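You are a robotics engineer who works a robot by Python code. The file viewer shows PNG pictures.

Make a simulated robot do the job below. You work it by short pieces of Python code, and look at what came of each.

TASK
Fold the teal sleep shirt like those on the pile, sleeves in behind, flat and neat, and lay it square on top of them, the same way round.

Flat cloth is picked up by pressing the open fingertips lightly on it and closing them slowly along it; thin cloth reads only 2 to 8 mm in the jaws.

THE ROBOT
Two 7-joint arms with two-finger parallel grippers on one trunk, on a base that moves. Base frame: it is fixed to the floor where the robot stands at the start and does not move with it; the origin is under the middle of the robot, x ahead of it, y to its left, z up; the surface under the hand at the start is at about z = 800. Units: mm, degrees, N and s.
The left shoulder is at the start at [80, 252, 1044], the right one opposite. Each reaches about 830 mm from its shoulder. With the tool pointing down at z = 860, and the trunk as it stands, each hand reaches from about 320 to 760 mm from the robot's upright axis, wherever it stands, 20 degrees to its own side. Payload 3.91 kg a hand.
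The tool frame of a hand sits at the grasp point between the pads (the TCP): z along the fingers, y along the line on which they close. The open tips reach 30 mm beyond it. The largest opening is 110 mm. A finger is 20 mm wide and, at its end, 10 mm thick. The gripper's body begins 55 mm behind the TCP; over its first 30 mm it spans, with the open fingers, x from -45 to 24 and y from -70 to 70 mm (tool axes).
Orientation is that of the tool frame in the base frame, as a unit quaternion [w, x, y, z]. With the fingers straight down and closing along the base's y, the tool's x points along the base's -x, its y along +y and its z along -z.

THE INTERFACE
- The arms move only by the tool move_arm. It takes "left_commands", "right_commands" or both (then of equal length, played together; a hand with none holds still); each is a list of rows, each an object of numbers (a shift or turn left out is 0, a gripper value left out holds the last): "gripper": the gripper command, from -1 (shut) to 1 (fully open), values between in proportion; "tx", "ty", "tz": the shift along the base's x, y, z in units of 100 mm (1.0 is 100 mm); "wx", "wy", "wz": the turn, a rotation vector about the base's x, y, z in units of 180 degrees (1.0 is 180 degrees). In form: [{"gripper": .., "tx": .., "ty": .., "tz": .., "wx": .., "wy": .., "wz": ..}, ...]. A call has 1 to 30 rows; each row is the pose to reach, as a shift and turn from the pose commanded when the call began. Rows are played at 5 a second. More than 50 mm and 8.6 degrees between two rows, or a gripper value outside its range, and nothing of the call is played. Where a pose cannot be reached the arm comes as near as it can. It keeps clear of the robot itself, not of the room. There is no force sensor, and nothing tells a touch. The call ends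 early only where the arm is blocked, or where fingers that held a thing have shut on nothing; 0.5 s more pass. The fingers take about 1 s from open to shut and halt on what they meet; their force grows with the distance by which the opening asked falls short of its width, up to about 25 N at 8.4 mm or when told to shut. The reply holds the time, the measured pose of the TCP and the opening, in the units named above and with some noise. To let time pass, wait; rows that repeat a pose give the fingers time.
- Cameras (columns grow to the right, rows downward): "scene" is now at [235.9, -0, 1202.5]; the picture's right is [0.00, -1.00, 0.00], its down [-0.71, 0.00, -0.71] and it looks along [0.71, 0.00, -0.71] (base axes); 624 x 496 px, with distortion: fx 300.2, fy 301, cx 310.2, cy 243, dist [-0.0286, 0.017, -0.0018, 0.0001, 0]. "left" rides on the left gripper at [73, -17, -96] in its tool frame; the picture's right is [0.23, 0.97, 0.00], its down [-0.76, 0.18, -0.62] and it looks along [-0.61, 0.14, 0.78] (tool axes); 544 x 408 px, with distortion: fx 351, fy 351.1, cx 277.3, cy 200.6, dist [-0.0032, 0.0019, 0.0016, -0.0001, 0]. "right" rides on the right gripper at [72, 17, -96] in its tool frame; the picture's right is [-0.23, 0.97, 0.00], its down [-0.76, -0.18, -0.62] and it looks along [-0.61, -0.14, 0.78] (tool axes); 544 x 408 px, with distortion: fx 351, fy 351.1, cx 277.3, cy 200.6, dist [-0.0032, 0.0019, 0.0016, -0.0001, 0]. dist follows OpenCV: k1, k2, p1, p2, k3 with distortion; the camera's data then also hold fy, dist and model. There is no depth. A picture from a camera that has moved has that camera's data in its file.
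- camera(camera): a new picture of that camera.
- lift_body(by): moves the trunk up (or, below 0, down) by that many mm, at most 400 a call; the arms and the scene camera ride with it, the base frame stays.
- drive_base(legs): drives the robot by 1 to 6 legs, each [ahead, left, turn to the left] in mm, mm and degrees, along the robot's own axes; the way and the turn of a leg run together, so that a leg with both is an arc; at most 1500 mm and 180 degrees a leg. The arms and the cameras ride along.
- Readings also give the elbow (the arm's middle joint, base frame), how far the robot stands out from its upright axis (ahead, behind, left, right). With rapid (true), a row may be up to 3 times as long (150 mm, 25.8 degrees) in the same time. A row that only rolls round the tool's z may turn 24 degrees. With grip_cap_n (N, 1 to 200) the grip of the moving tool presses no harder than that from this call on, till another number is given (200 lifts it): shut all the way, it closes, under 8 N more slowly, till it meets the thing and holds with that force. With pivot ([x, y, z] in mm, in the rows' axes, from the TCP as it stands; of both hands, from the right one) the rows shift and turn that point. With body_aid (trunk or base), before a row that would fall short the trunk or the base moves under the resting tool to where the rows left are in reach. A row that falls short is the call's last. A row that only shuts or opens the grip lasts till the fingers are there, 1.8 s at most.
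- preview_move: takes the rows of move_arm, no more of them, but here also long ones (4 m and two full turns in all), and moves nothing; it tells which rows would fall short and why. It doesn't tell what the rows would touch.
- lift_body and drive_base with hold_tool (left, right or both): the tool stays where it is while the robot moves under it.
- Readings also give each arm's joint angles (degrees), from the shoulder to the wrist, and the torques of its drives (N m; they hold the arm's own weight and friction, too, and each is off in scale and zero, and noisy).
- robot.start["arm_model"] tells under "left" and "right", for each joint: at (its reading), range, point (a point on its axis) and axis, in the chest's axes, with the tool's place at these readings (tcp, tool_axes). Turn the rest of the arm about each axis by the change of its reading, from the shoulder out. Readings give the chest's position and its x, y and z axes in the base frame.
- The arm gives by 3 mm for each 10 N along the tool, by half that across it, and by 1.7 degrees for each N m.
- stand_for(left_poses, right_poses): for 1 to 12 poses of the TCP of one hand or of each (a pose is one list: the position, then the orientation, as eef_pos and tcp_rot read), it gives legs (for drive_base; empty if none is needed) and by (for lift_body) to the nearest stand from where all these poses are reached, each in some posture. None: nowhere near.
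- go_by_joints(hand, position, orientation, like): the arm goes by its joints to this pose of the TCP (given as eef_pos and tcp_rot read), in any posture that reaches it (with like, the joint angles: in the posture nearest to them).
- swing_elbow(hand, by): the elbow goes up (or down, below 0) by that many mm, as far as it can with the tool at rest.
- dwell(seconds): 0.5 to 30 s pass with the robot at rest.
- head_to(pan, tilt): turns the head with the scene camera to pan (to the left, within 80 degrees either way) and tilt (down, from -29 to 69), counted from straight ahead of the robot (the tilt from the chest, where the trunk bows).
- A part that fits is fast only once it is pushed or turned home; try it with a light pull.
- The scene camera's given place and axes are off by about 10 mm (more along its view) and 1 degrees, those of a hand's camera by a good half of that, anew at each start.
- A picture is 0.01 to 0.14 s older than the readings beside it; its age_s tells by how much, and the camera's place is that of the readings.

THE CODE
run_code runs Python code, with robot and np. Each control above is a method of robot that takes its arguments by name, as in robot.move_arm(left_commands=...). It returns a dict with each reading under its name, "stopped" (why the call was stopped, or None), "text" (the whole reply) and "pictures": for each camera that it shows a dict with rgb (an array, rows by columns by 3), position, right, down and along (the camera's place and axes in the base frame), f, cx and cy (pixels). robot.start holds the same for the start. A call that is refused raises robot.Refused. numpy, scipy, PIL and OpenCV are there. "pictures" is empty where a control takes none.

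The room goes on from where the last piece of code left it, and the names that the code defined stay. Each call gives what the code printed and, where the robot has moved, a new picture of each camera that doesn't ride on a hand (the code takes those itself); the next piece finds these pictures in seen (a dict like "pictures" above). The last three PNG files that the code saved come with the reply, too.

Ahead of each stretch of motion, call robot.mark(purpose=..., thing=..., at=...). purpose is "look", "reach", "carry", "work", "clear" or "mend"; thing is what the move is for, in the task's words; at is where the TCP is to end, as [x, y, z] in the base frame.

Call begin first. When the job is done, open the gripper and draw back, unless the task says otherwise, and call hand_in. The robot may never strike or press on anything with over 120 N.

Request:
begin()

```text
The code runs in /workdir/runs/start0.
time: 0.0
left_eef_pos: [346.0, 118.7, 1071.1]
left_tcp_rot: [0.001, -0.001, 1.0, 0.005]
left_gripper_width: 109.9
left_joint angles: [154.4, 34.9, -80.9, 120.8, 126.0, -99.2, 90.9]
left_joint torques: [17.58, -0.74, 8.82, -1.59, 0.1, -0.1, 0.13]
left_elbow: [326.0, 418.0, 1196.8]
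right_eef_pos: [379.5, -209.3, 1090.8]
right_tcp_rot: [-0.003, 0.001, 1.0, -0.002]
right_gripper_width: 109.9
right_joint angles: [159.0, 48.8, -86.9, 117.1, -54.1, 105.0, -106.1]
right_joint torques: [13.24, -3.47, 6.21, -4.15, 0.02, -0.01, 0.02]
right_elbow: [275.0, -483.0, 1186.0]
trunk travel left (down, up): [-305.0, 209.0]
robot x, y, heading: [-3.2, 1.9, -0.1]
stands out: [430.0, 320.0, 480.0, 550.0]
chest position: [63.2, 0.0, 1054.7]
chest axes: [[0.8355, 0.0, -0.5495], [0.0, 1.0, 0.0], [0.5495, 0.0, 0.8355]]
head pan, tilt: [0.0, 45.0]
at 0 s; pictures: scene
```

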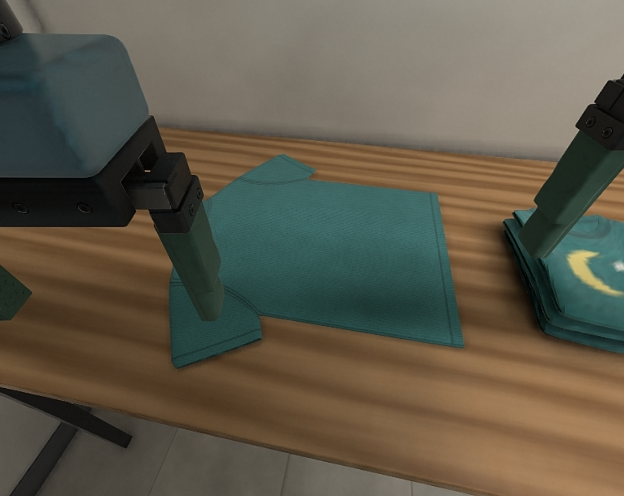

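```python
from PIL import Image
print(robot.start.keys())
print(robot.start['arm_model'])
pics={}
for c in ['scene','left','right']:
    r=robot.camera(camera=c)
    p=r['pictures'][c]; pics[c]=p
    print(c,{k:v for k,v in p.items() if k!='rgb'})
    im=Image.fromarray(p['rgb']); im=im.resize((im.width*2,im.height*2),Image.LANCZOS); im.save(f'{c}0.png')
print(r['text'])
```

```text
dict_keys(['stopped', 'text', 'time', 'left_eef_pos', 'left_tcp_rot', 'left_gripper_width', 'left_joint angles', 'left_joint torques', 'left_elbow', 'right_eef_pos', 'right_tcp_rot', 'right_gripper_width', 'right_joint angles', 'right_joint torques', 'right_elbow', 'trunk travel left (down, up)', 'robot x, y, heading', 'stands out', 'chest position', 'chest axes', 'head pan, tilt', 'pictures', 'arm_model'])
{'left': {'at': [154.44, 34.93, -80.89, 120.77, 125.99, -99.16, 90.91], 'range': [[-66.0, 170.0], [-23.0, 147.0], [-147.0, 147.0], [2.0, 144.0], [-164.0, 164.0], [-115.0, 115.0], [-172.0, 172.0]], 'point': [[20.0, 182.0, 0.0], [20.0, 252.0, 0.0], [55.3, 309.2, 73.8], [140.8, 418.3, 263.5], [142.2, 323.4, 303.1], [122.6, 116.9, 327.8], [152.9, 117.4, 282.0]], 'axis': [[0.0, -1.0, 0.0], [-0.9021, 0.0, 0.4315], [-0.3538, -0.5726, -0.7396], [0.9298, -0.1298, -0.3443], [0.094, 0.9885, -0.1185], [-0.8343, 0.0133, -0.5512], [-0.5513, -0.0085, 0.8343]], 'slides': [False, False, False, False, False, False, False], 'tcp': [227.3, 118.6, 169.3], 'tool_axes': [[-0.8343, -0.0026, -0.5513], [-0.0068, 1.0, 0.0057], [0.5513, 0.0085, -0.8343]]}, 'right': {'at': [159.03, 48.77, -86.94, 117.13, -54.12, 105.02, -106.06], 'range': [[-66.0, 170.0], [-23.0, 147.0], [-147.0, 147.0], [2.0, 144.0], [-164.0, 164.0], [-115.0, 115.0], [-172.0, 172.0]], 'point': [[20.0, -182.0, 0.0], [20.0, -252.0, 0.0], [43.6, -327.1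, 61.5], [105.1, -482.5, 226.4], [122.9, -402.3, 288.2], [141.2, -208.3, 363.5], [171.0, -208.5, 317.3]], 'axis': [[0.0, -1.0, 0.0], [0.9338, 0.0, -0.3579], [0.2359, -0.752, 0.6155], [-0.9468, -0.0352, 0.3199], [0.0873, 0.9287, 0.3604], [-0.8059, 0.2785, -0.5225], [0.543, -0.0042, -0.8397]], 'slides': [False, False, False, False, False, False, False], 'tcp': [244.3, -209.1, 203.9], 'tool_axes': [[-0.8397, 0.002, -0.543], [0.0039, 1.0, -0.0024], [0.543, -0.0042, -0.8397]]}}
scene {'position': array([ 235.9,   -0. , 1202.5]), 'right': array([ 0., -1.,  0.]), 'down': array([-0.7069,  0.    , -0.7073]), 'along': array([ 0.7073,  0.    , -0.7069]), 'f': 300.2, 'cx': 310.2, 'cy': 243.0, 'fy': 301.0, 'dist': array([-0.0286,  0.017 , -0.0018,  0.0001,  0.    ]), 'model': 'radial', 'age_s': 0.076}
left {'position': array([ 273.6,  100.3, 1167.4]), 'right': array([-0.2306,  0.973 ,  0.0066]), 'down': array([0.7594, 0.1757, 0.6264]), 'along': array([ 0.6084,  0.1495, -0.7794]), 'f': 351.0, 'cx': 277.3, 'cy': 200.6, 'fy': 351.1, 'dist': array([-0.0032,  0.0019,  0.0016, -0.0001,  0.    ]), 'model': 'radial', 'age_s': 0.089}
right {'position': array([ 307.9, -191. , 1187.3]), 'right': array([ 0.228 ,  0.9736, -0.0069]), 'down': array([ 0.7662, -0.175 ,  0.6184]), 'along': array([ 0.6008, -0.1463, -0.7858]), 'f': 351.0, 'cx': 277.3, 'cy': 200.6, 'fy': 351.1, 'dist': array([-0.0032,  0.0019,  0.0016, -0.0001,  0.    ]), 'model': 'radial', 'age_s': 0.07}
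taken
at 0 s; pictures: scene0.png, left0.png, right0.png
```

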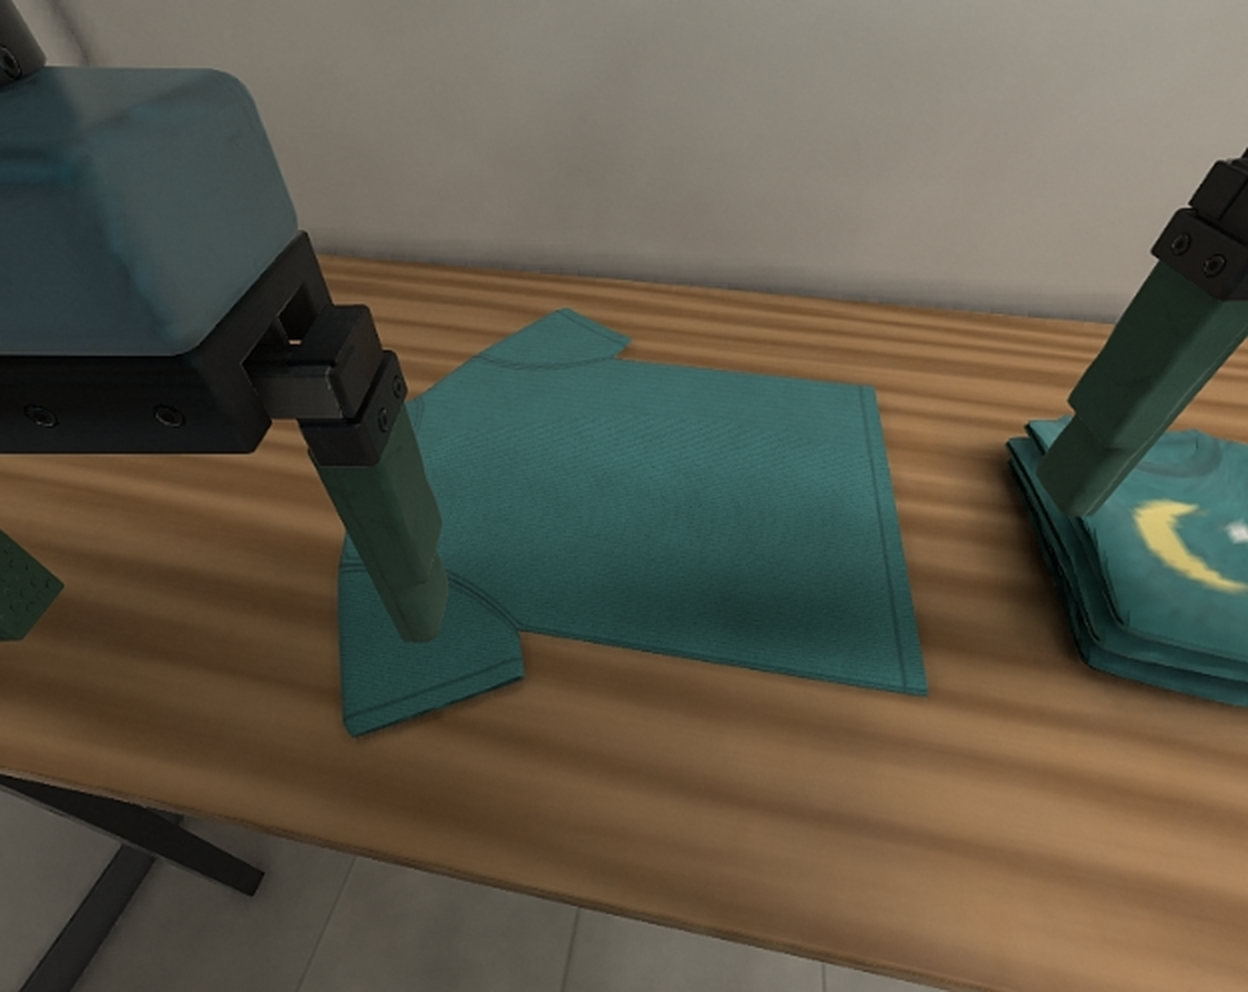

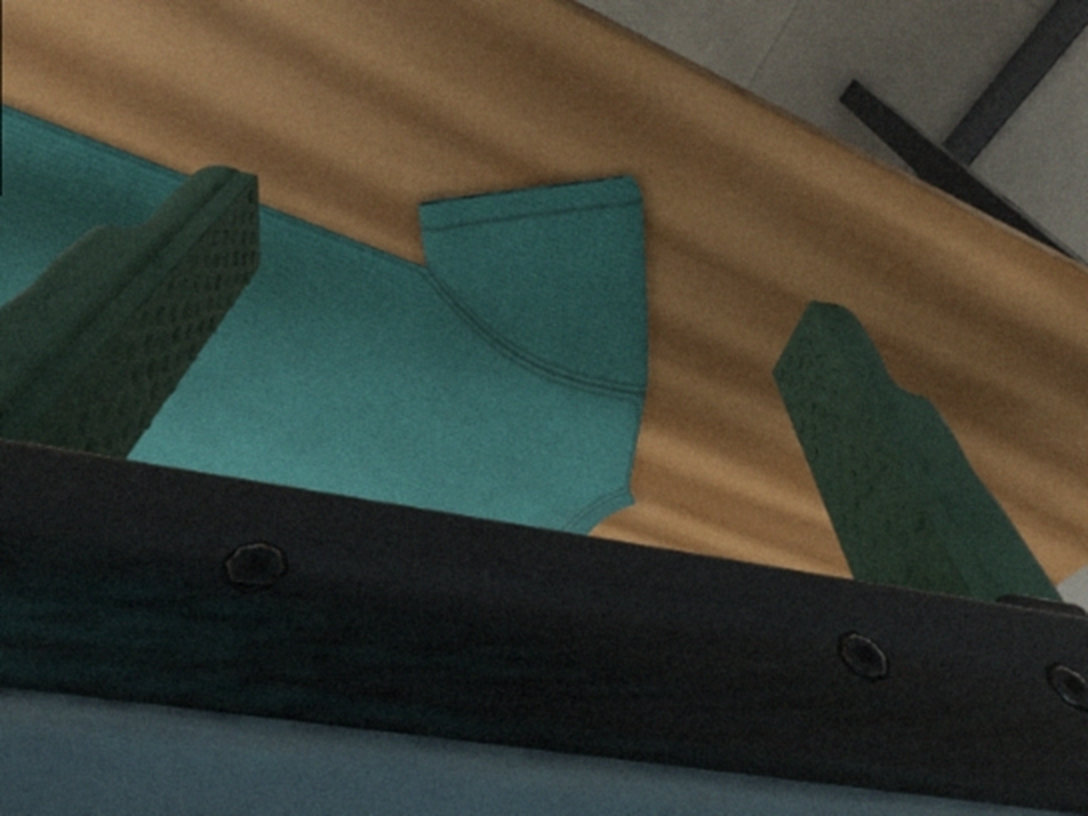

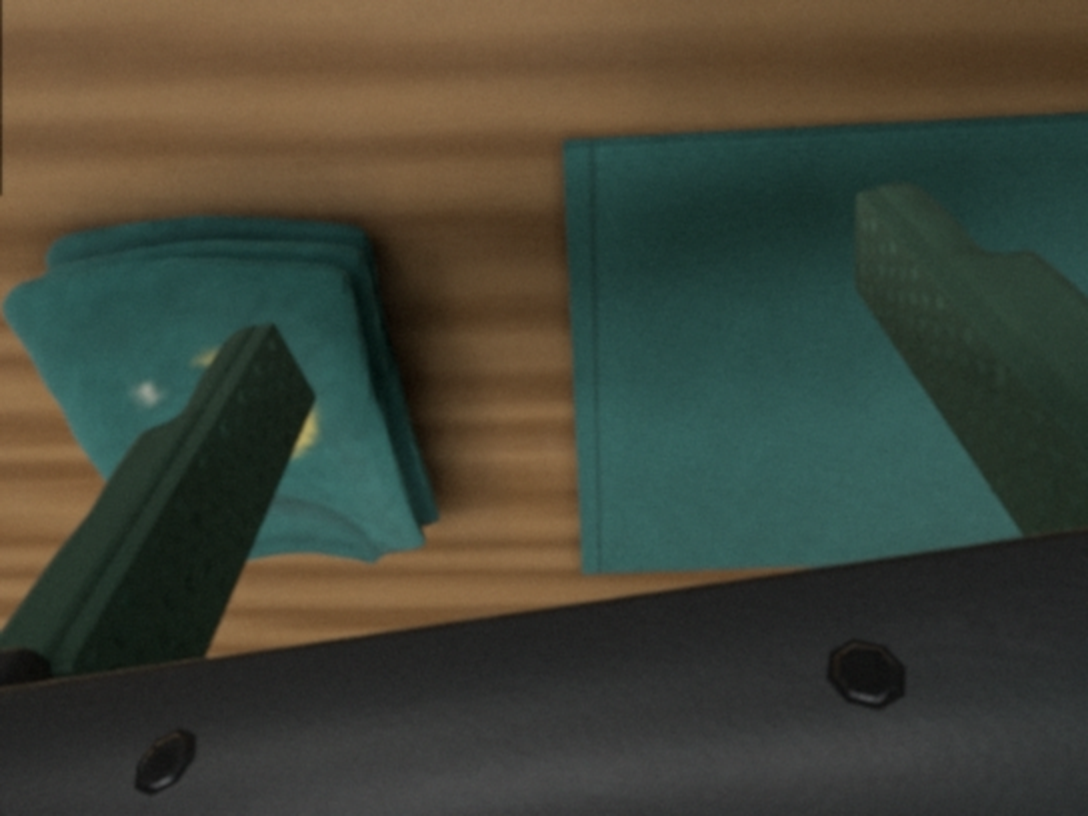

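```python
import cv2
from scipy.spatial.transform import Rotation as Rot
def KD(p):
    return np.array([[p['f'],0,p['cx']],[0,p.get('fy',p['f']),p['cy']],[0,0,1.]]), np.array(p.get('dist',np.zeros(5)),float)
def Rm(p): return np.array([p['right'],p['down'],p['along']],float)
def ray(p,uv):
    K,D=KD(p); n=cv2.undistortPoints(np.array(uv,float).reshape(-1,1,2),K,D).reshape(-1,2)
    d=np.c_[n,np.ones(len(n))]@Rm(p); return d/np.linalg.norm(d,axis=1,keepdims=True)
def bp(p,uv,z=800):
    d=ray(p,uv); o=np.array(p['position'],float); t=(z-o[2])/d[:,2]; return o+d*t[:,None]
def proj(p,P):
    K,D=KD(p); P=np.array(P,float).reshape(-1,3); c=(P-np.array(p['position']))@Rm(p).T
    x=c[:,0]/c[:,2]; y=c[:,1]/c[:,2]; r2=x*x+y*y
    k=1+D[0]*r2+D[1]*r2*r2+D[4]*r2**3
    xd=x*k+2*D[2]*x*y+D[3]*(r2+2*x*x); yd=y*k+D[2]*(r2+2*y*y)+2*D[3]*x*y
    uv=np.c_[K[0,0]*xd+K[0,2],K[1,1]*yd+K[1,2]]
    uv[(c[:,2]<=1)|(r2>3)]=-100
    return uv
def ortho(p,z=800,xr=(300,950),yr=(-600,350),s=1.3,grid=True,name=None,gain=1.0):
    xs=np.arange(xr[1],xr[0],-1/s); ys=np.arange(yr[1],yr[0],-1/s)
    Y,X=np.meshgrid(ys,xs); uv=proj(p,np.c_[X.ravel(),Y.ravel(),np.full(X.size,z)]).astype(np.float32)
    im=cv2.remap(p['rgb'],uv[:,0].reshape(X.shape),uv[:,1].reshape(X.shape),cv2.INTER_CUBIC)
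    im=np.clip(im*gain,0,255).astype(np.uint8)
    if grid:
        ov=im.copy()
        for x in range(int(np.ceil(xr[0]/50)*50),xr[1],50):
            v=int(round((xr[1]-x)*s)); cv2.line(ov,(0,v),(im.shape[1],v),(255,255,255),1); cv2.putText(im,str(x),(2,v-2),0,0.45,(255,255,0),1);cv2.putText(ov,str(x),(2,v-2),0,0.45,(255,255,0),1)
        for y in range(int(np.ceil(yr[0]/50)*50),yr[1],50):
            u=int(round((yr[1]-y)*s)); cv2.line(ov,(u,0),(u,im.shape[0]),(255,255,255),1); cv2.putText(im,str(y),(u+2,12),0,0.45,(255,255,0),1);cv2.putText(ov,str(y),(u+2,12),0,0.45,(255,255,0),1)
        im=cv2.addWeighted(im,0.75,ov,0.25,0)
    if name: Image.fromarray(im).save(name)
    return im
for c in pics: ortho(pics[c],name=f'o_{c}.png',gain=1.3)
def tri(ps,uvs):
    A=np.zeros((3,3));b=np.zeros(3);L=[]
    for p,uv in zip(ps,uvs):
        d=ray(p,uv)[0];M=np.eye(3)-np.outer(d,d);A+=M;b+=M@p['position'];L.append((M,p['position']))
    X=np.linalg.solve(A,b);return X.round(1),[round(np.linalg.norm(M@(X-o)),1) for M,o in L]
h=lambda u,v:((u-.5)/2,(v-.5)/2)
print(tri([pics['scene'],pics['right']],[h(927,693),h(565,142)]))
print(tri([pics['scene'],pics['right']],[h(874,387),h(584,574)]))
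print(tri([pics['scene'],pics['left']],[h(352,735),h(635,176)]))
print(tri([pics['scene'],pics['left']],[h(523,678),h(420,205)]))
print(tri([pics['scene'],pics['right']],[h(1238,531),h(147,393)]))
```

```text
(array([ 429.8, -216.6,  801.9]), [np.float64(0.4), np.float64(0.4)])
(array([ 778.1, -278.7,  814.1]), [np.float64(0.5), np.float64(0.5)])
(array([393. , 172.4, 820.5]), [np.float64(0.0), np.float64(0.0)])
(array([435.8,  68.1, 814.7]), [np.float64(0.1), np.float64(0.1)])
(array([ 514.7, -477.9,  858.6]), [np.float64(18.3), np.float64(18.3)])
at 0 s; pictures: o_scene.png, o_left.png, o_right.png
```

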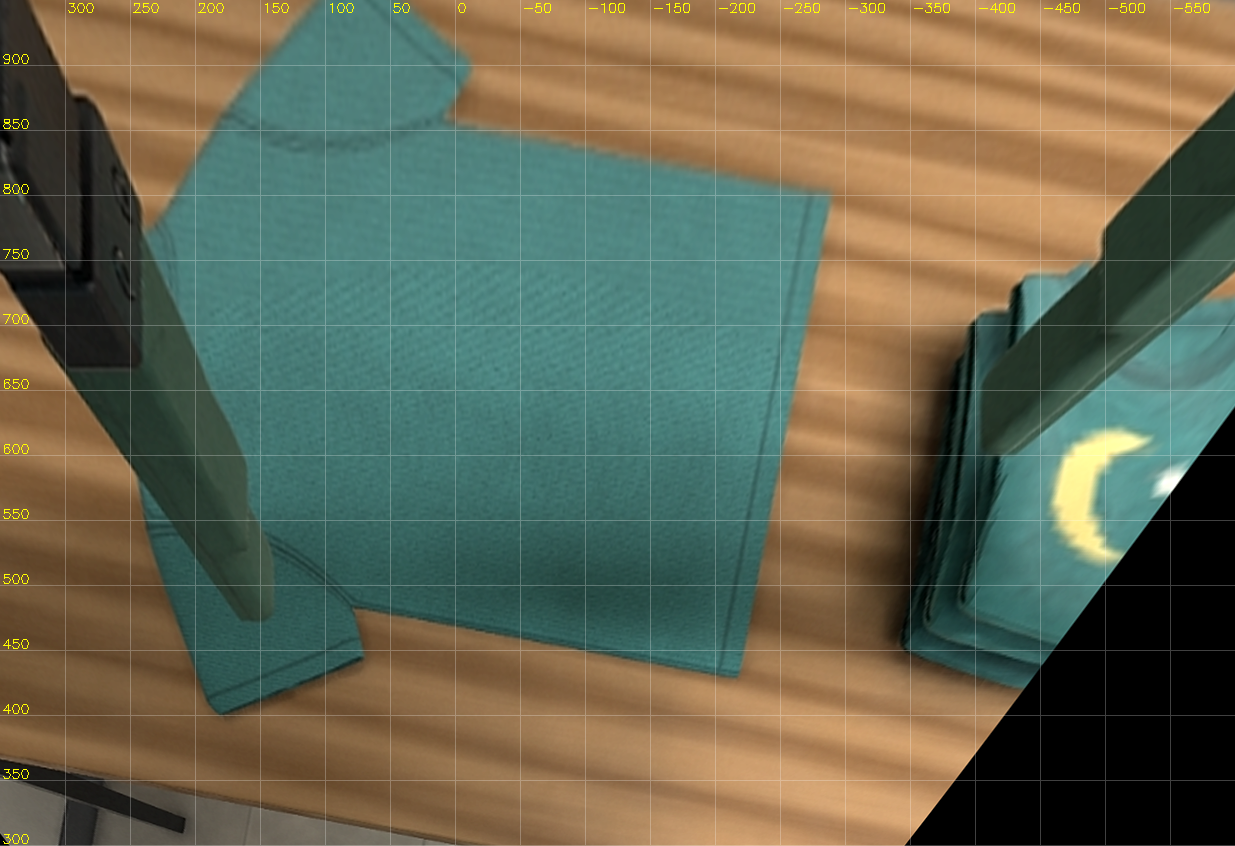

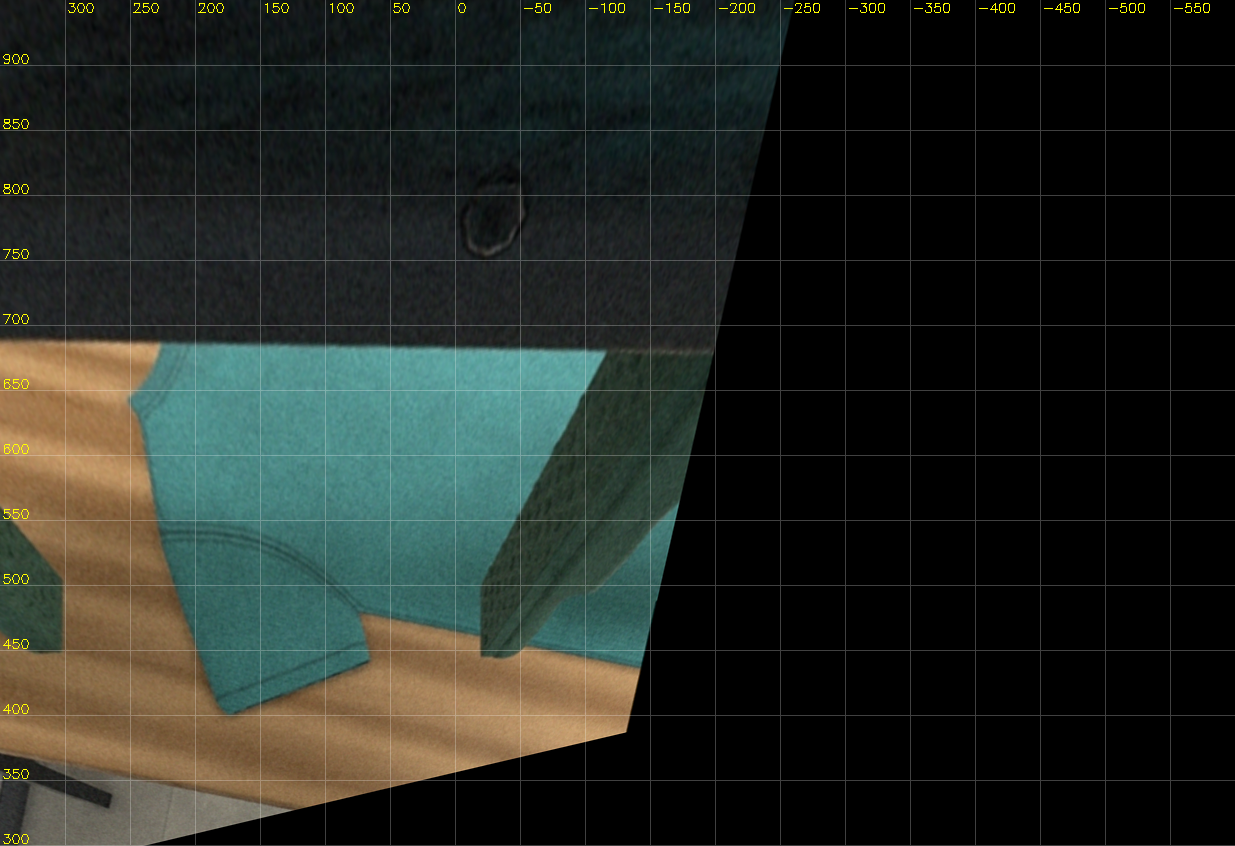

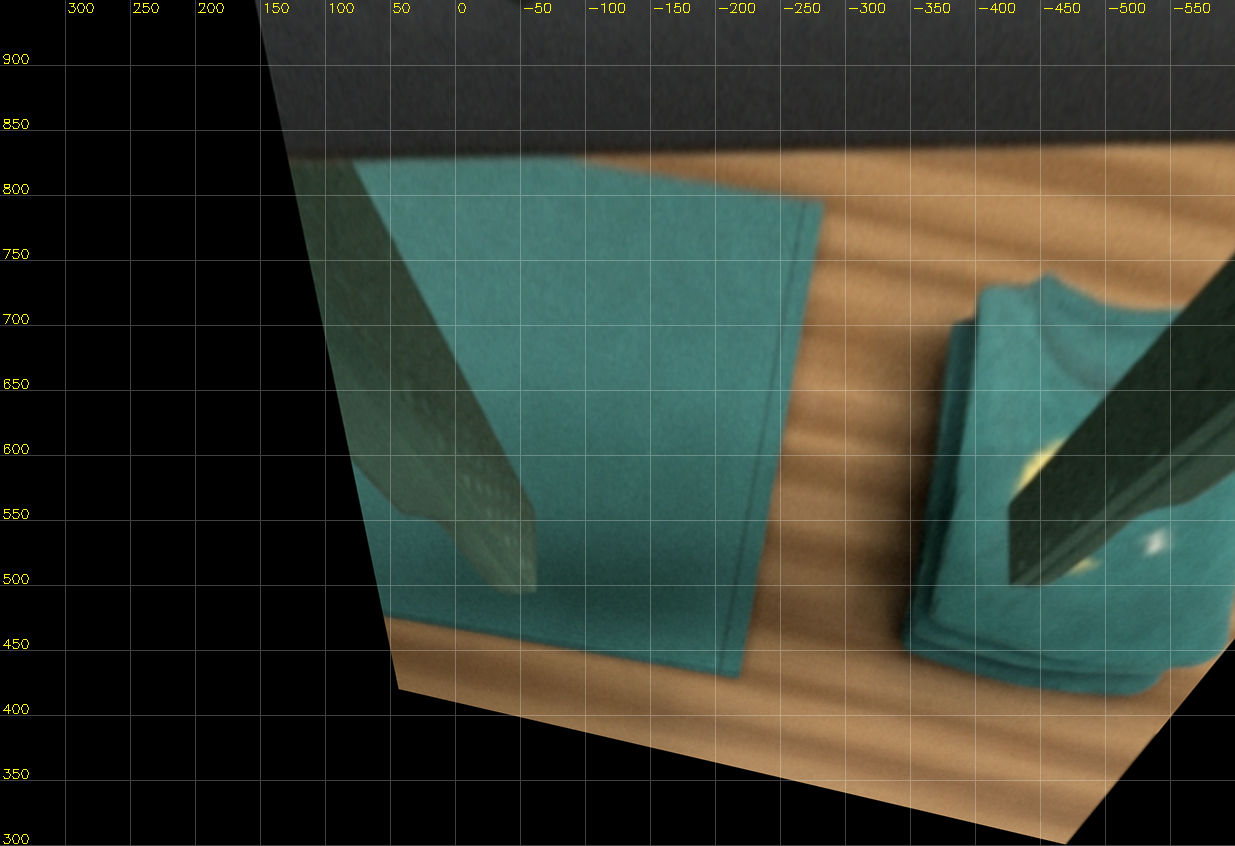

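```python
print(ortho(pics['scene'],xr=(300,1100),yr=(-450,350),s=1.3,name='o_scene.png',gain=1.3).shape)
ps=pics['scene']
for n,uv in dict(nh=h(927,693),fh=h(874,387),na=h(520,627),fa=h(617,358),ns1=h(352,735),ns2=h(523,678),fs1=h(566,309),fs2=h(631,342),fsh=h(478,356),nsh=h(341,567),fc=h(412,400),w1=h(330,257),w2=h(1110,323),e1=h(0,772),e2=h(1000,992)).items(): print(n,bp(ps,uv,803).round(0))
R0=Rot.from_quat([0,1,0,0])
def q(R): x,y,z,w=R.as_quat(); return [float(w),float(x),float(y),float(z)]
def Rq(qq): return Rot.from_quat([qq[1],qq[2],qq[3],qq[0]])
def ori(yaw=0,tilt=0,tdir=-10):
    # tilt: fingers point toward azimuth tdir by tilt degrees
    a=np.radians(tdir); ax=np.array([np.sin(a),-np.cos(a),0])
    return Rot.from_rotvec(ax*np.radians(tilt))*Rot.from_euler('z',yaw,degrees=True)*R0
print(ori(-10,30).as_matrix().round(2))
for t in [0,15,30]:
    r=robot.stand_for(left_poses=[[930,70,828]+q(ori(-10,t))],right_poses=[[785,-260,828]+q(ori(-10,t))])
    print(t,r['text'])
r=robot.stand_for(left_poses=[[425,125,828]+q(ori(-10,0))],right_poses=[[440,-195,828]+q(ori(-10,0))]);print(r['text'])
```

```text
(1040, 1040, 3)
nh [[ 430. -216.  803.]]
fh [[ 794. -287.  803.]]
na [[484.  77. 803.]]
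fa [[853.   5. 803.]]
ns1 [[400. 180. 803.]]
ns2 [[442.  70. 803.]]
fs1 [[970.  73. 803.]]
fs2 [[888. -13. 803.]]
fsh [[857. 172. 803.]]
nsh [[541. 234. 803.]]
fc [[770. 230. 803.]]
w1 [[1133.  447.  803.]]
w2 [[ 936. -640.  803.]]
e1 [[376. 398. 803.]]
e2 [[ 268. -195.  803.]]
[[-0.85  0.17  0.49]
 [ 0.15  0.98 -0.09]
 [-0.5   0.   -0.87]]
0 legs: [[225.0, -75.0, 0.0], [0.0, 0.0, -15.0]]
by: 0.0
15 legs: [[225.0, -75.0, 0.0], [0.0, 0.0, -15.0]]
by: 0.0
30 legs: [[225.0, 0.0, 0.0], [0.0, 0.0, -15.0]]
by: 0.0
legs: []
by: 0.0
at 0 s; pictures: scene, o_scene.png
```

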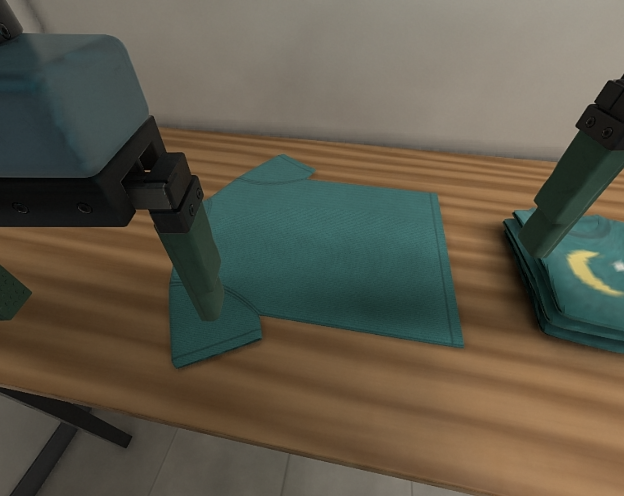

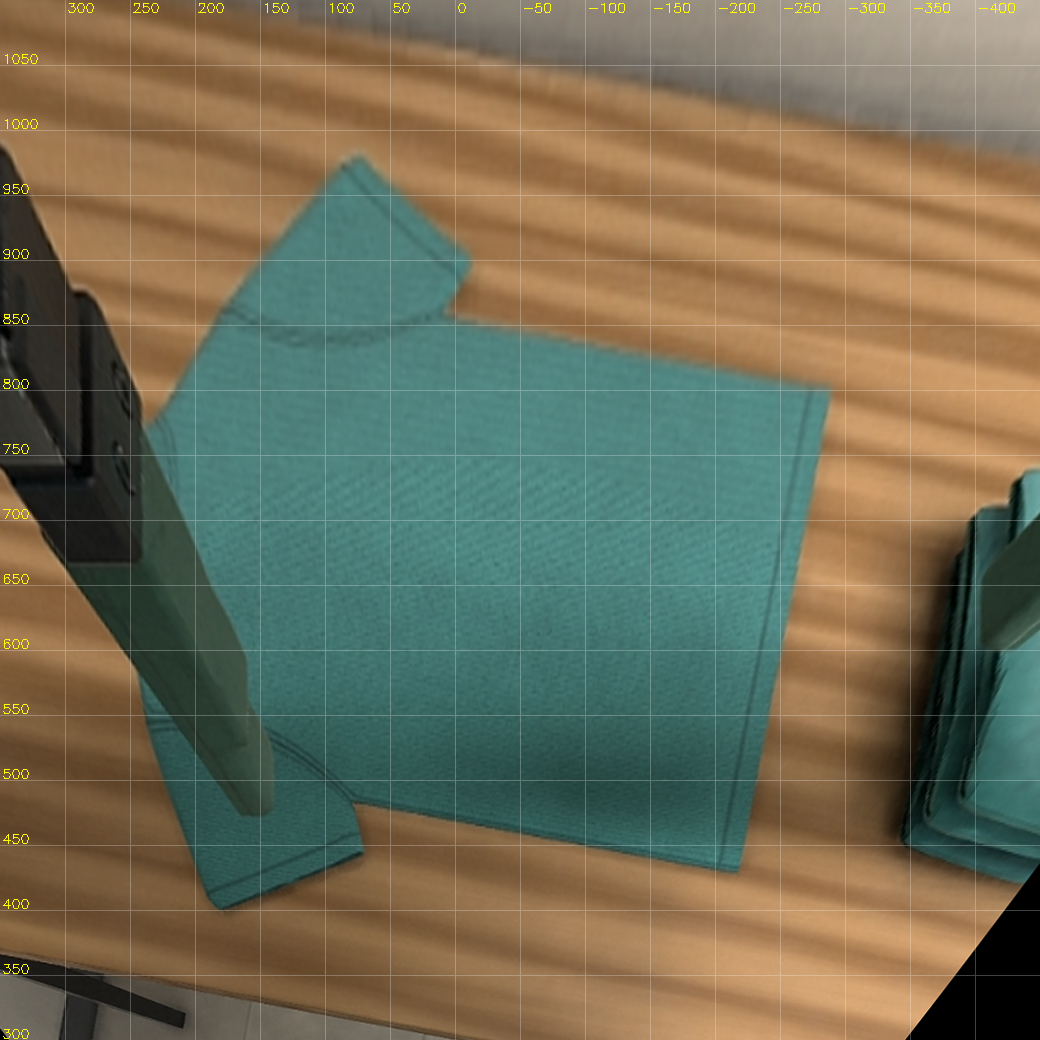

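```python
robot.mark(purpose='look',thing='pile and room in front of the base',at=[379,-209,1091])
r=robot.head_to(pan=-35,tilt=69)
print(r['text'])
def snap(c,name=None,sc=2):
    r=robot.camera(camera=c); p=r['pictures'][c]
    if name:
        im=Image.fromarray(p['rgb']); im.resize((int(im.width*sc),int(im.height*sc)),Image.LANCZOS).save(name)
    return p
s1=snap('scene','s1.png'); print({k:v for k,v in s1.items() if k!='rgb'})
```

```text
time: 1.0
left_eef_pos: [346.0, 118.7, 1071.1]
left_tcp_rot: [0.001, -0.001, 1.0, 0.005]
left_gripper_width: 109.9
left_joint angles: [154.4, 34.9, -80.9, 120.8, 126.0, -99.2, 90.9]
left_joint torques: [17.97, -0.84, 9.18, -1.33, 0.13, -0.07, 0.09]
left_elbow: [326.0, 418.0, 1196.8]
right_eef_pos: [379.5, -209.3, 1090.9]
right_tcp_rot: [-0.003, 0.001, 1.0, -0.002]
right_gripper_width: 109.9
right_joint angles: [159.0, 48.8, -86.9, 117.1, -54.1, 105.0, -106.1]
right_joint torques: [13.47, -3.47, 6.35, -4.31, 0.0, 0.01, 0.07]
right_elbow: [275.0, -483.0, 1186.0]
trunk travel left (down, up): [-305.0, 209.0]
robot x, y, heading: [-3.2, 1.9, -0.1]
stands out: [430.0, 320.0, 480.0, 550.0]
chest position: [63.2, 0.0, 1054.7]
chest axes: [[0.8355, 0.0, -0.5495], [0.0, 1.0, 0.0], [0.5495, 0.0, 0.8355]]
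head pan, tilt: [-3.3, 47.2]
cut short: leg 1
{'position': array([ 233.5,   -5.1, 1198.9]), 'right': array([-0.0574, -0.9984,  0.    ]), 'down': array([-0.733 ,  0.0421, -0.6789]), 'along': array([ 0.6778, -0.039 , -0.7342]), 'f': 300.2, 'cx': 310.2, 'cy': 243.0, 'fy': 301.0, 'dist': array([-0.0286,  0.017 , -0.0018,  0.0001,  0.    ]), 'model': 'radial', 'age_s': 0.081}
at 1 s; pictures: scene, s1.png
```

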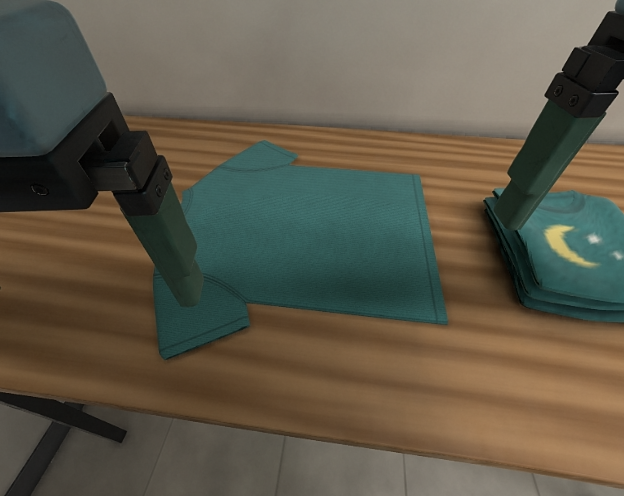

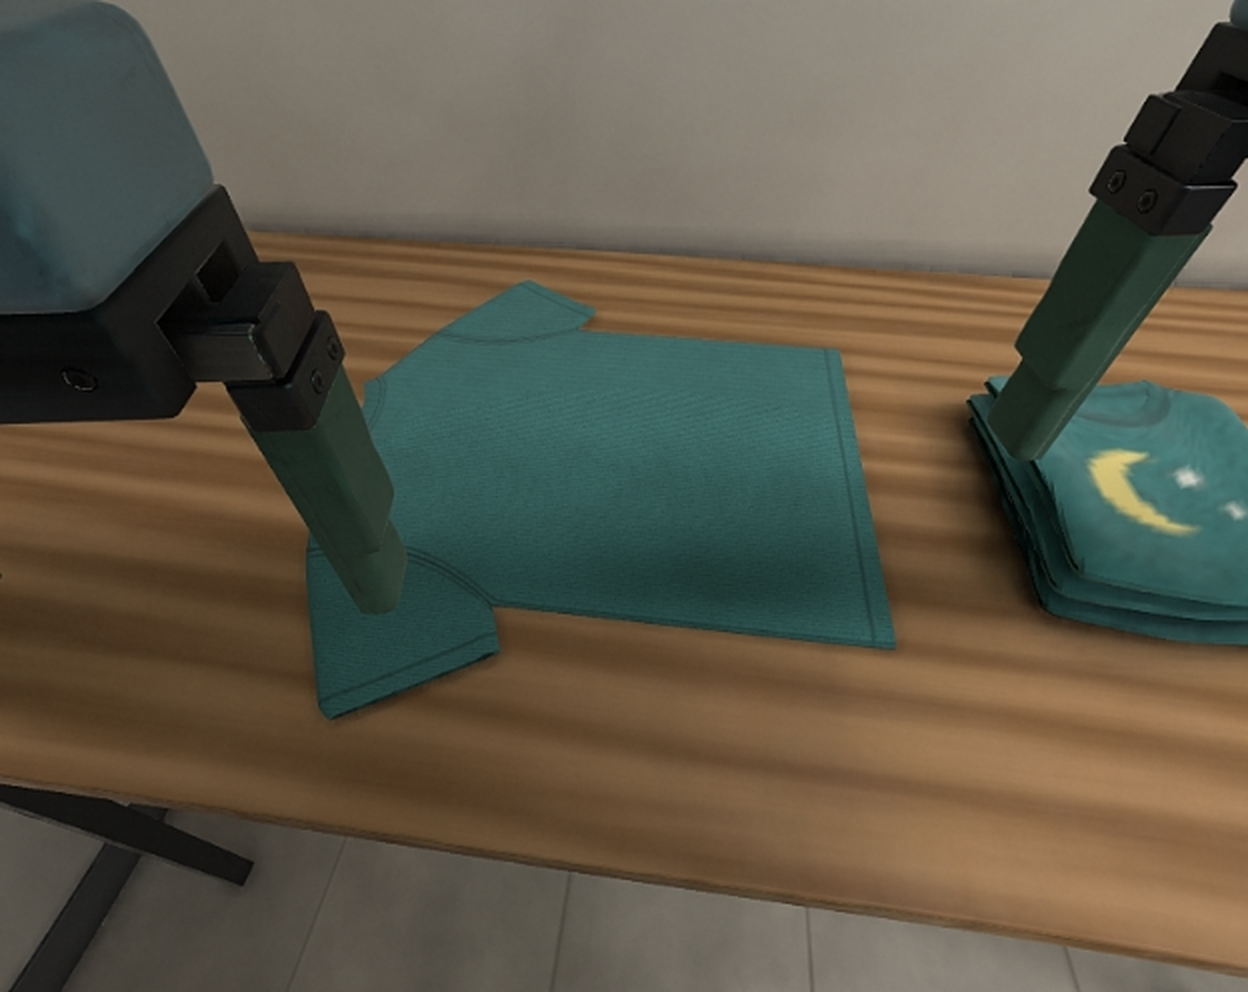

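```python
print(r['stopped'])
last=r
O=np.array([612.,-251.]); A=np.radians(-10.8)
V=np.array([np.cos(A),np.sin(A)]); U=np.array([-np.sin(A),np.cos(A)])
def W(u,v,z): return np.r_[O+u*U+v*V,z]
def UV(P): d=np.array(P)[...,:2]-O; return np.stack([d@U,d@V],-1)
for n,uv in dict(nh=h(927,693),fh=h(874,387),na=h(520,627),fa=h(617,358),ns1=h(352,735),ns2=h(523,678),fs1=h(566,309),fs2=h(631,342),fsh=h(478,356),nsh=h(341,567),fc=h(412,400)).items(): print(n,UV(bp(ps,uv,803)).round(0))
cmd={'left':(np.array(last['left_eef_pos']),Rq(last['left_tcp_rot'])),'right':(np.array(last['right_eef_pos']),Rq(last['right_tcp_rot']))}
def row(hand,P,R,g=None):
    p0,R0_=cmd[hand]; d=(np.array(P)-p0)/100; w=(R*R0_.inv()).as_rotvec()/np.pi
    o=dict(tx=float(d[0]),ty=float(d[1]),tz=float(d[2]),wx=float(w[0]),wy=float(w[1]),wz=float(w[2]))
    if g is not None: o['gripper']=float(g)
    return o
YW=-100.8
def pv(hand,poses):
    r=robot.preview_move(**{hand+'_commands':[row(hand,P,R) for P,R in poses]}); print(hand,r['text']); return r
pv('left',[(W(385,-270,900),ori(YW)),(W(385,-270,830),ori(YW)),(W(385,-100,990),ori(YW)),(W(385,70,845),ori(YW)),(W(385,70,845),ori(YW,-30))])
pv('right',[(W(25,-175,900),ori(YW)),(W(25,-175,830),ori(YW)),(W(25,-100,900),ori(YW)),(W(25,-25,845),ori(YW)),(W(25,-25,845),ori(YW,-30))])
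pv('left',[(W(385,0,900),ori(YW)),(W(385,270,830),ori(YW))])
pv('right',[(W(25,0,900),ori(YW)),(W(25,175,830),ori(YW))])
```

```text
None
nh [[   0. -186.]]
fh [[ -1. 186.]]
na [[ 298. -187.]]
fa [[296. 188.]]
ns1 [[ 384. -289.]]
ns2 [[ 284. -227.]]
fs1 [[386. 291.]]
fs2 [[286. 227.]]
fsh [[462. 162.]]
nsh [[ 463. -161.]]
fc [[503.  65.]]
left left hand would fall short: row 4, 5 (row 4: the arm is stretched; short by 59.0 mm and 0.0 degrees; no clear posture reaches the last pose from here; it does with the base 200.0 mm ahead and 0.0 to the left; with body_aid the robot looks for a place from which the rows are in reach)
right every row is in reach
left left hand would fall short: row 2 (row 2: the arm is stretched; short by 255.0 mm and 0.0 degrees; no clear posture reaches the last pose from here; it does with the base 300.0 mm ahead and 0.0 to the left; with body_aid the robot looks for a place from which the rows are in reach)
right right hand would fall short: row 2 (row 2: the arm is stretched; short by 72.0 mm and 0.0 degrees; no clear posture reaches the last pose from here; it does with the base 100.0 mm ahead and 0.0 to the left and the trunk moved by -150.0; with body_aid the robot looks for a place from which the rows are in reach)
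at 1 s; pictures: scene
```

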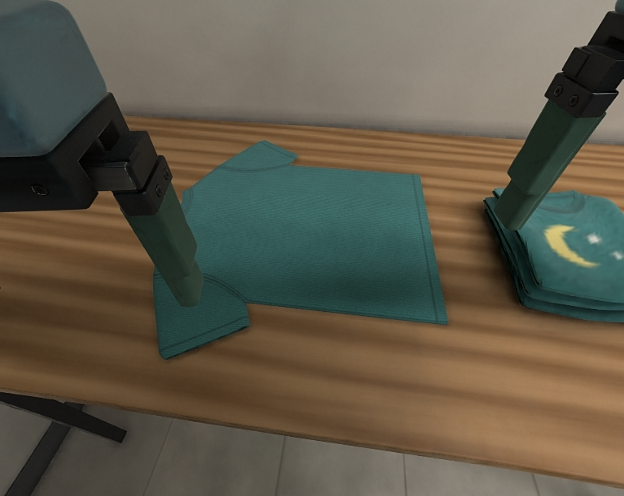

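```python
from scipy.spatial.transform import Slerp
grip={'left':1.0,'right':1.0}
def G(mm): return mm/55.-1
def state(r):
    for k in ['left','right']:
        print(k,r[k+'_eef_pos'],'uv',UV(r[k+'_eef_pos']).round(1),'err',(np.array(r[k+'_eef_pos'])-cmd[k][0]).round(1),'w',r[k+'_gripper_width'],'q',r[k+'_joint angles'],'tq',r[k+'_joint torques'],'elb',r[k+'_elbow'])
    print('t',r['time'],'stopped',r['stopped'],'base',r['robot x, y, heading'],'chest',r['chest position'],'|',r['text'].splitlines()[-1])
def sync(r):
    for k in ['left','right']: cmd[k]=(np.array(r[k+'_eef_pos'],float),Rq(r[k+'_tcp_rot']))
def play(L=None,Rr=None,preview=False,quiet=False,**kw):
    # L, Rr: lists of (P,R,g)
    global last
    n=len(L or Rr)
    for i in range(0,n,30):
        a={}
        if L: a['left_commands']=[row('left',*x) for x in L[i:i+30]]
        if Rr: a['right_commands']=[row('right',*x) for x in Rr[i:i+30]]
        if preview:
            r=robot.preview_move(**a); print(r['text']); continue
        r=robot.move_arm(**a,**kw); last=r
        for k,S in (('left',L),('right',Rr)):
            if S:
                x=S[i:i+30][-1]; cmd[k]=(np.array(x[0],float),x[1])
                if x[2] is not None: grip[k]=x[2]
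        if r['stopped'] or 'short' in r['text']:
            print('!!',r['text']); state(r); return r
    if not preview and not quiet: state(r)
    return r
def ease(n): 
    t=np.arange(1,n+1)/n; return 0.5*t+0.5*(0.5-0.5*np.cos(np.pi*t))
def line(hand,P,R=None,g=None,n=10,start=None,lin=False):
    p0,r0=start or cmd[hand]; R=r0 if R is None else R; P=np.array(P,float)
    sl=Slerp([0,1],Rot.concatenate([r0,R])); g0=grip[hand]
    ts=np.arange(1,n+1)/n if lin else ease(n)
    return [(p0+(P-p0)*t,sl(min(t,1)),None if g is None else g0+(g-g0)*t) for t in ts]
L=line('left',W(378,-278,900),ori(YW),G(50),16); Rr=line('right',W(25,-178,900),ori(YW),G(50),16)
play(L,Rr,preview=True)
robot.mark(purpose='reach',thing='near sleeve and near hem corner of the teal sleep shirt',at=W(378,-278,900).tolist())
r=play(L,Rr)
l1=snap('left','l.png'); r1=snap('right','r.png')
```

```text
every row is in reach
left [410.5, 172.1, 900.2] uv [ 377.8 -277.2] err [ 0.7 -0.3  0.2] w 49.0 q [124.1, 45.4, -81.9, 126.2, 95.8, -97.0, -19.6] tq [20.37, 0.33, 10.26, 0.44, 0.11, -0.07, 0.14] elb [335.0, 468.0, 1052.0]
right [442.0, -193.1, 899.9] uv [  25.  -177.8] err [ 0.2 -0.  -0.1] w 49.0 q [146.6, 45.8, -109.0, 120.6, -77.0, 80.5, -8.2] tq [15.77, -1.6, 7.63, -1.45, -0.05, -0.03, 0.09] elb [316.1, -471.0, 1133.9]
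t 5.0 stopped None base [-3.2, 1.9, -0.1] chest [63.2, 0.0, 1054.9] | head pan, tilt: [-3.3, 47.2]
at 5 s; pictures: scene, l.png, r.png
```

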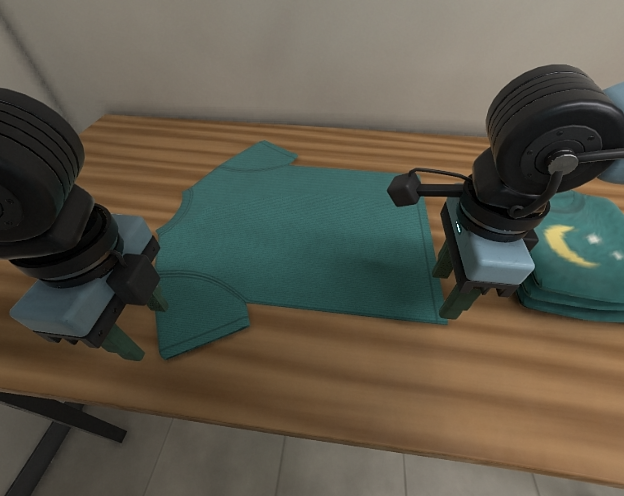

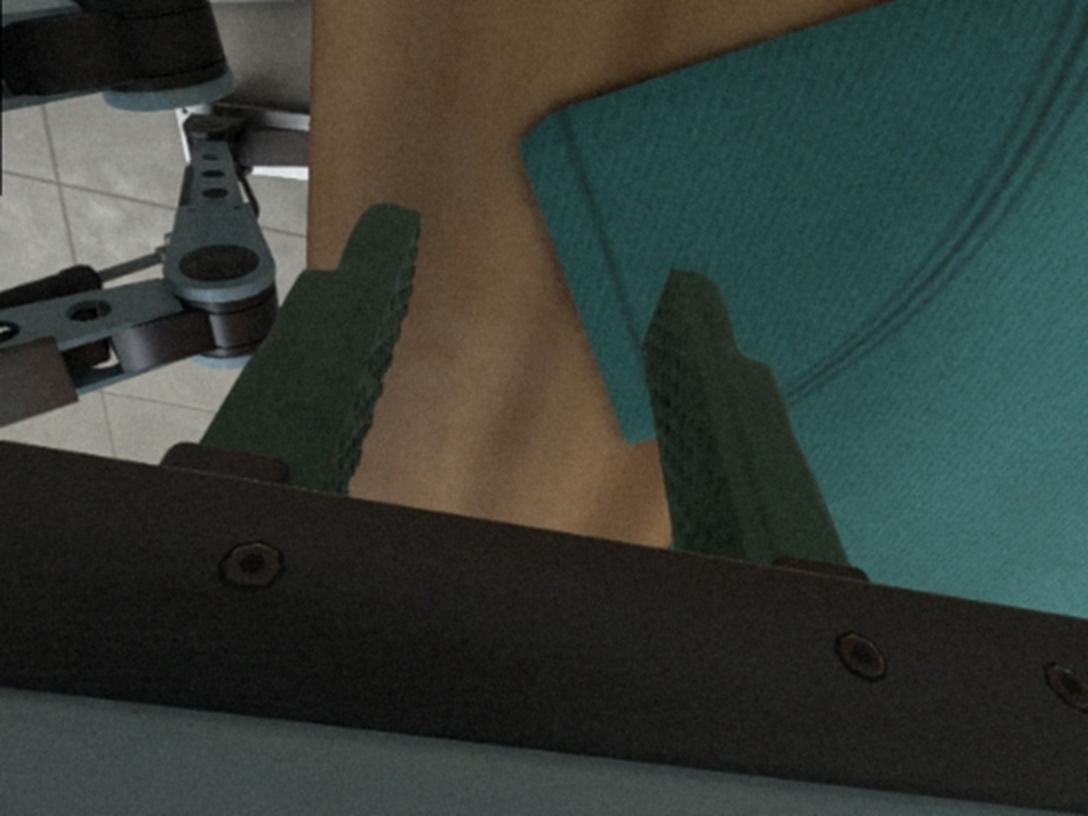

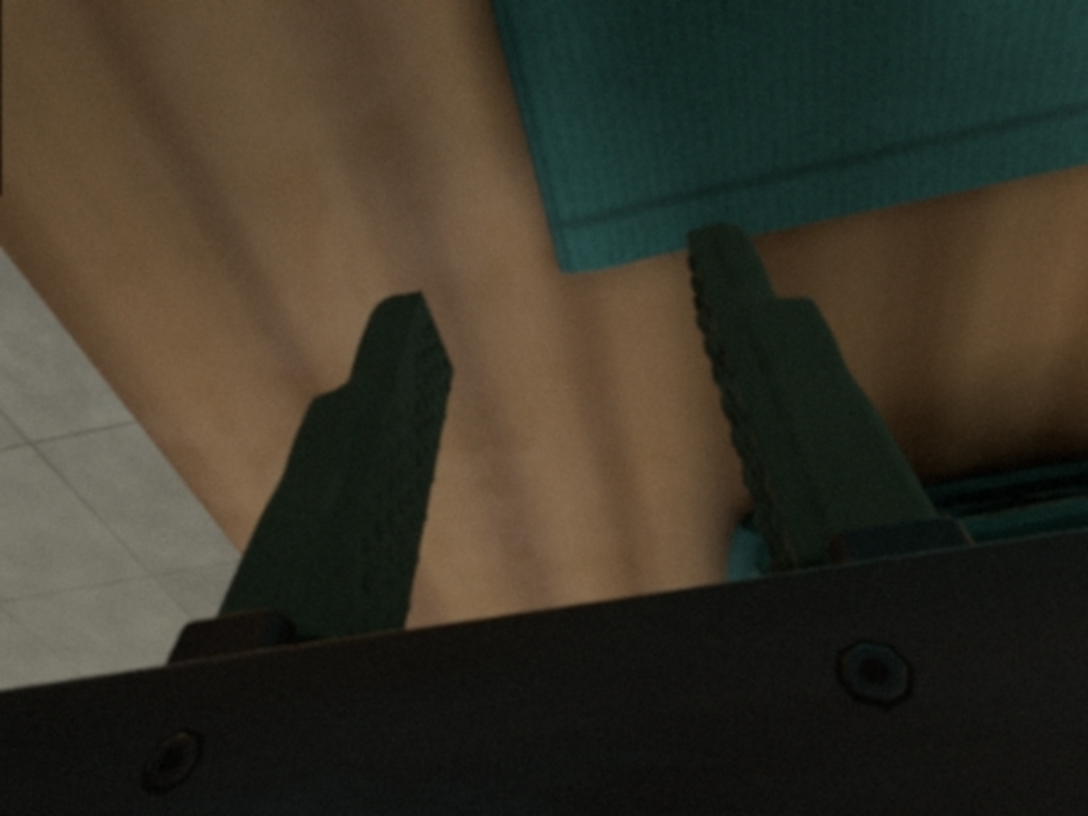

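```python
s2=snap('scene')
robot.mark(purpose='look',thing='pile and room in front of the base',at=W(25,-178,900).tolist())
r=robot.head_to(pan=-25,tilt=69); print(r['text'].splitlines()[-2:])
s3=snap('scene','s1.png'); print({k:v for k,v in s3.items() if k!='rgb'})
ortho(s3,z=850,xr=(350,800),yr=(-700,-250),s=2,name='o.png',gain=1.3);
```

```text
['chest axes: [[0.8356, 0.0, -0.5493], [0.0, 1.0, 0.0], [0.5493, 0.0, 0.8356]]', 'head pan, tilt: [-25.0, 68.8]']
{'position': array([ 199.4,  -25.9, 1170.4]), 'right': array([-0.4231, -0.9061,  0.    ]), 'down': array([-0.8448,  0.3945, -0.3614]), 'along': array([ 0.3275, -0.1529, -0.9324]), 'f': 300.2, 'cx': 310.2, 'cy': 243.0, 'fy': 301.0, 'dist': array([-0.0286,  0.017 , -0.0018,  0.0001,  0.    ]), 'model': 'radial', 'age_s': 0.094}
at 6 s; pictures: scene, s1.png, o.png
```

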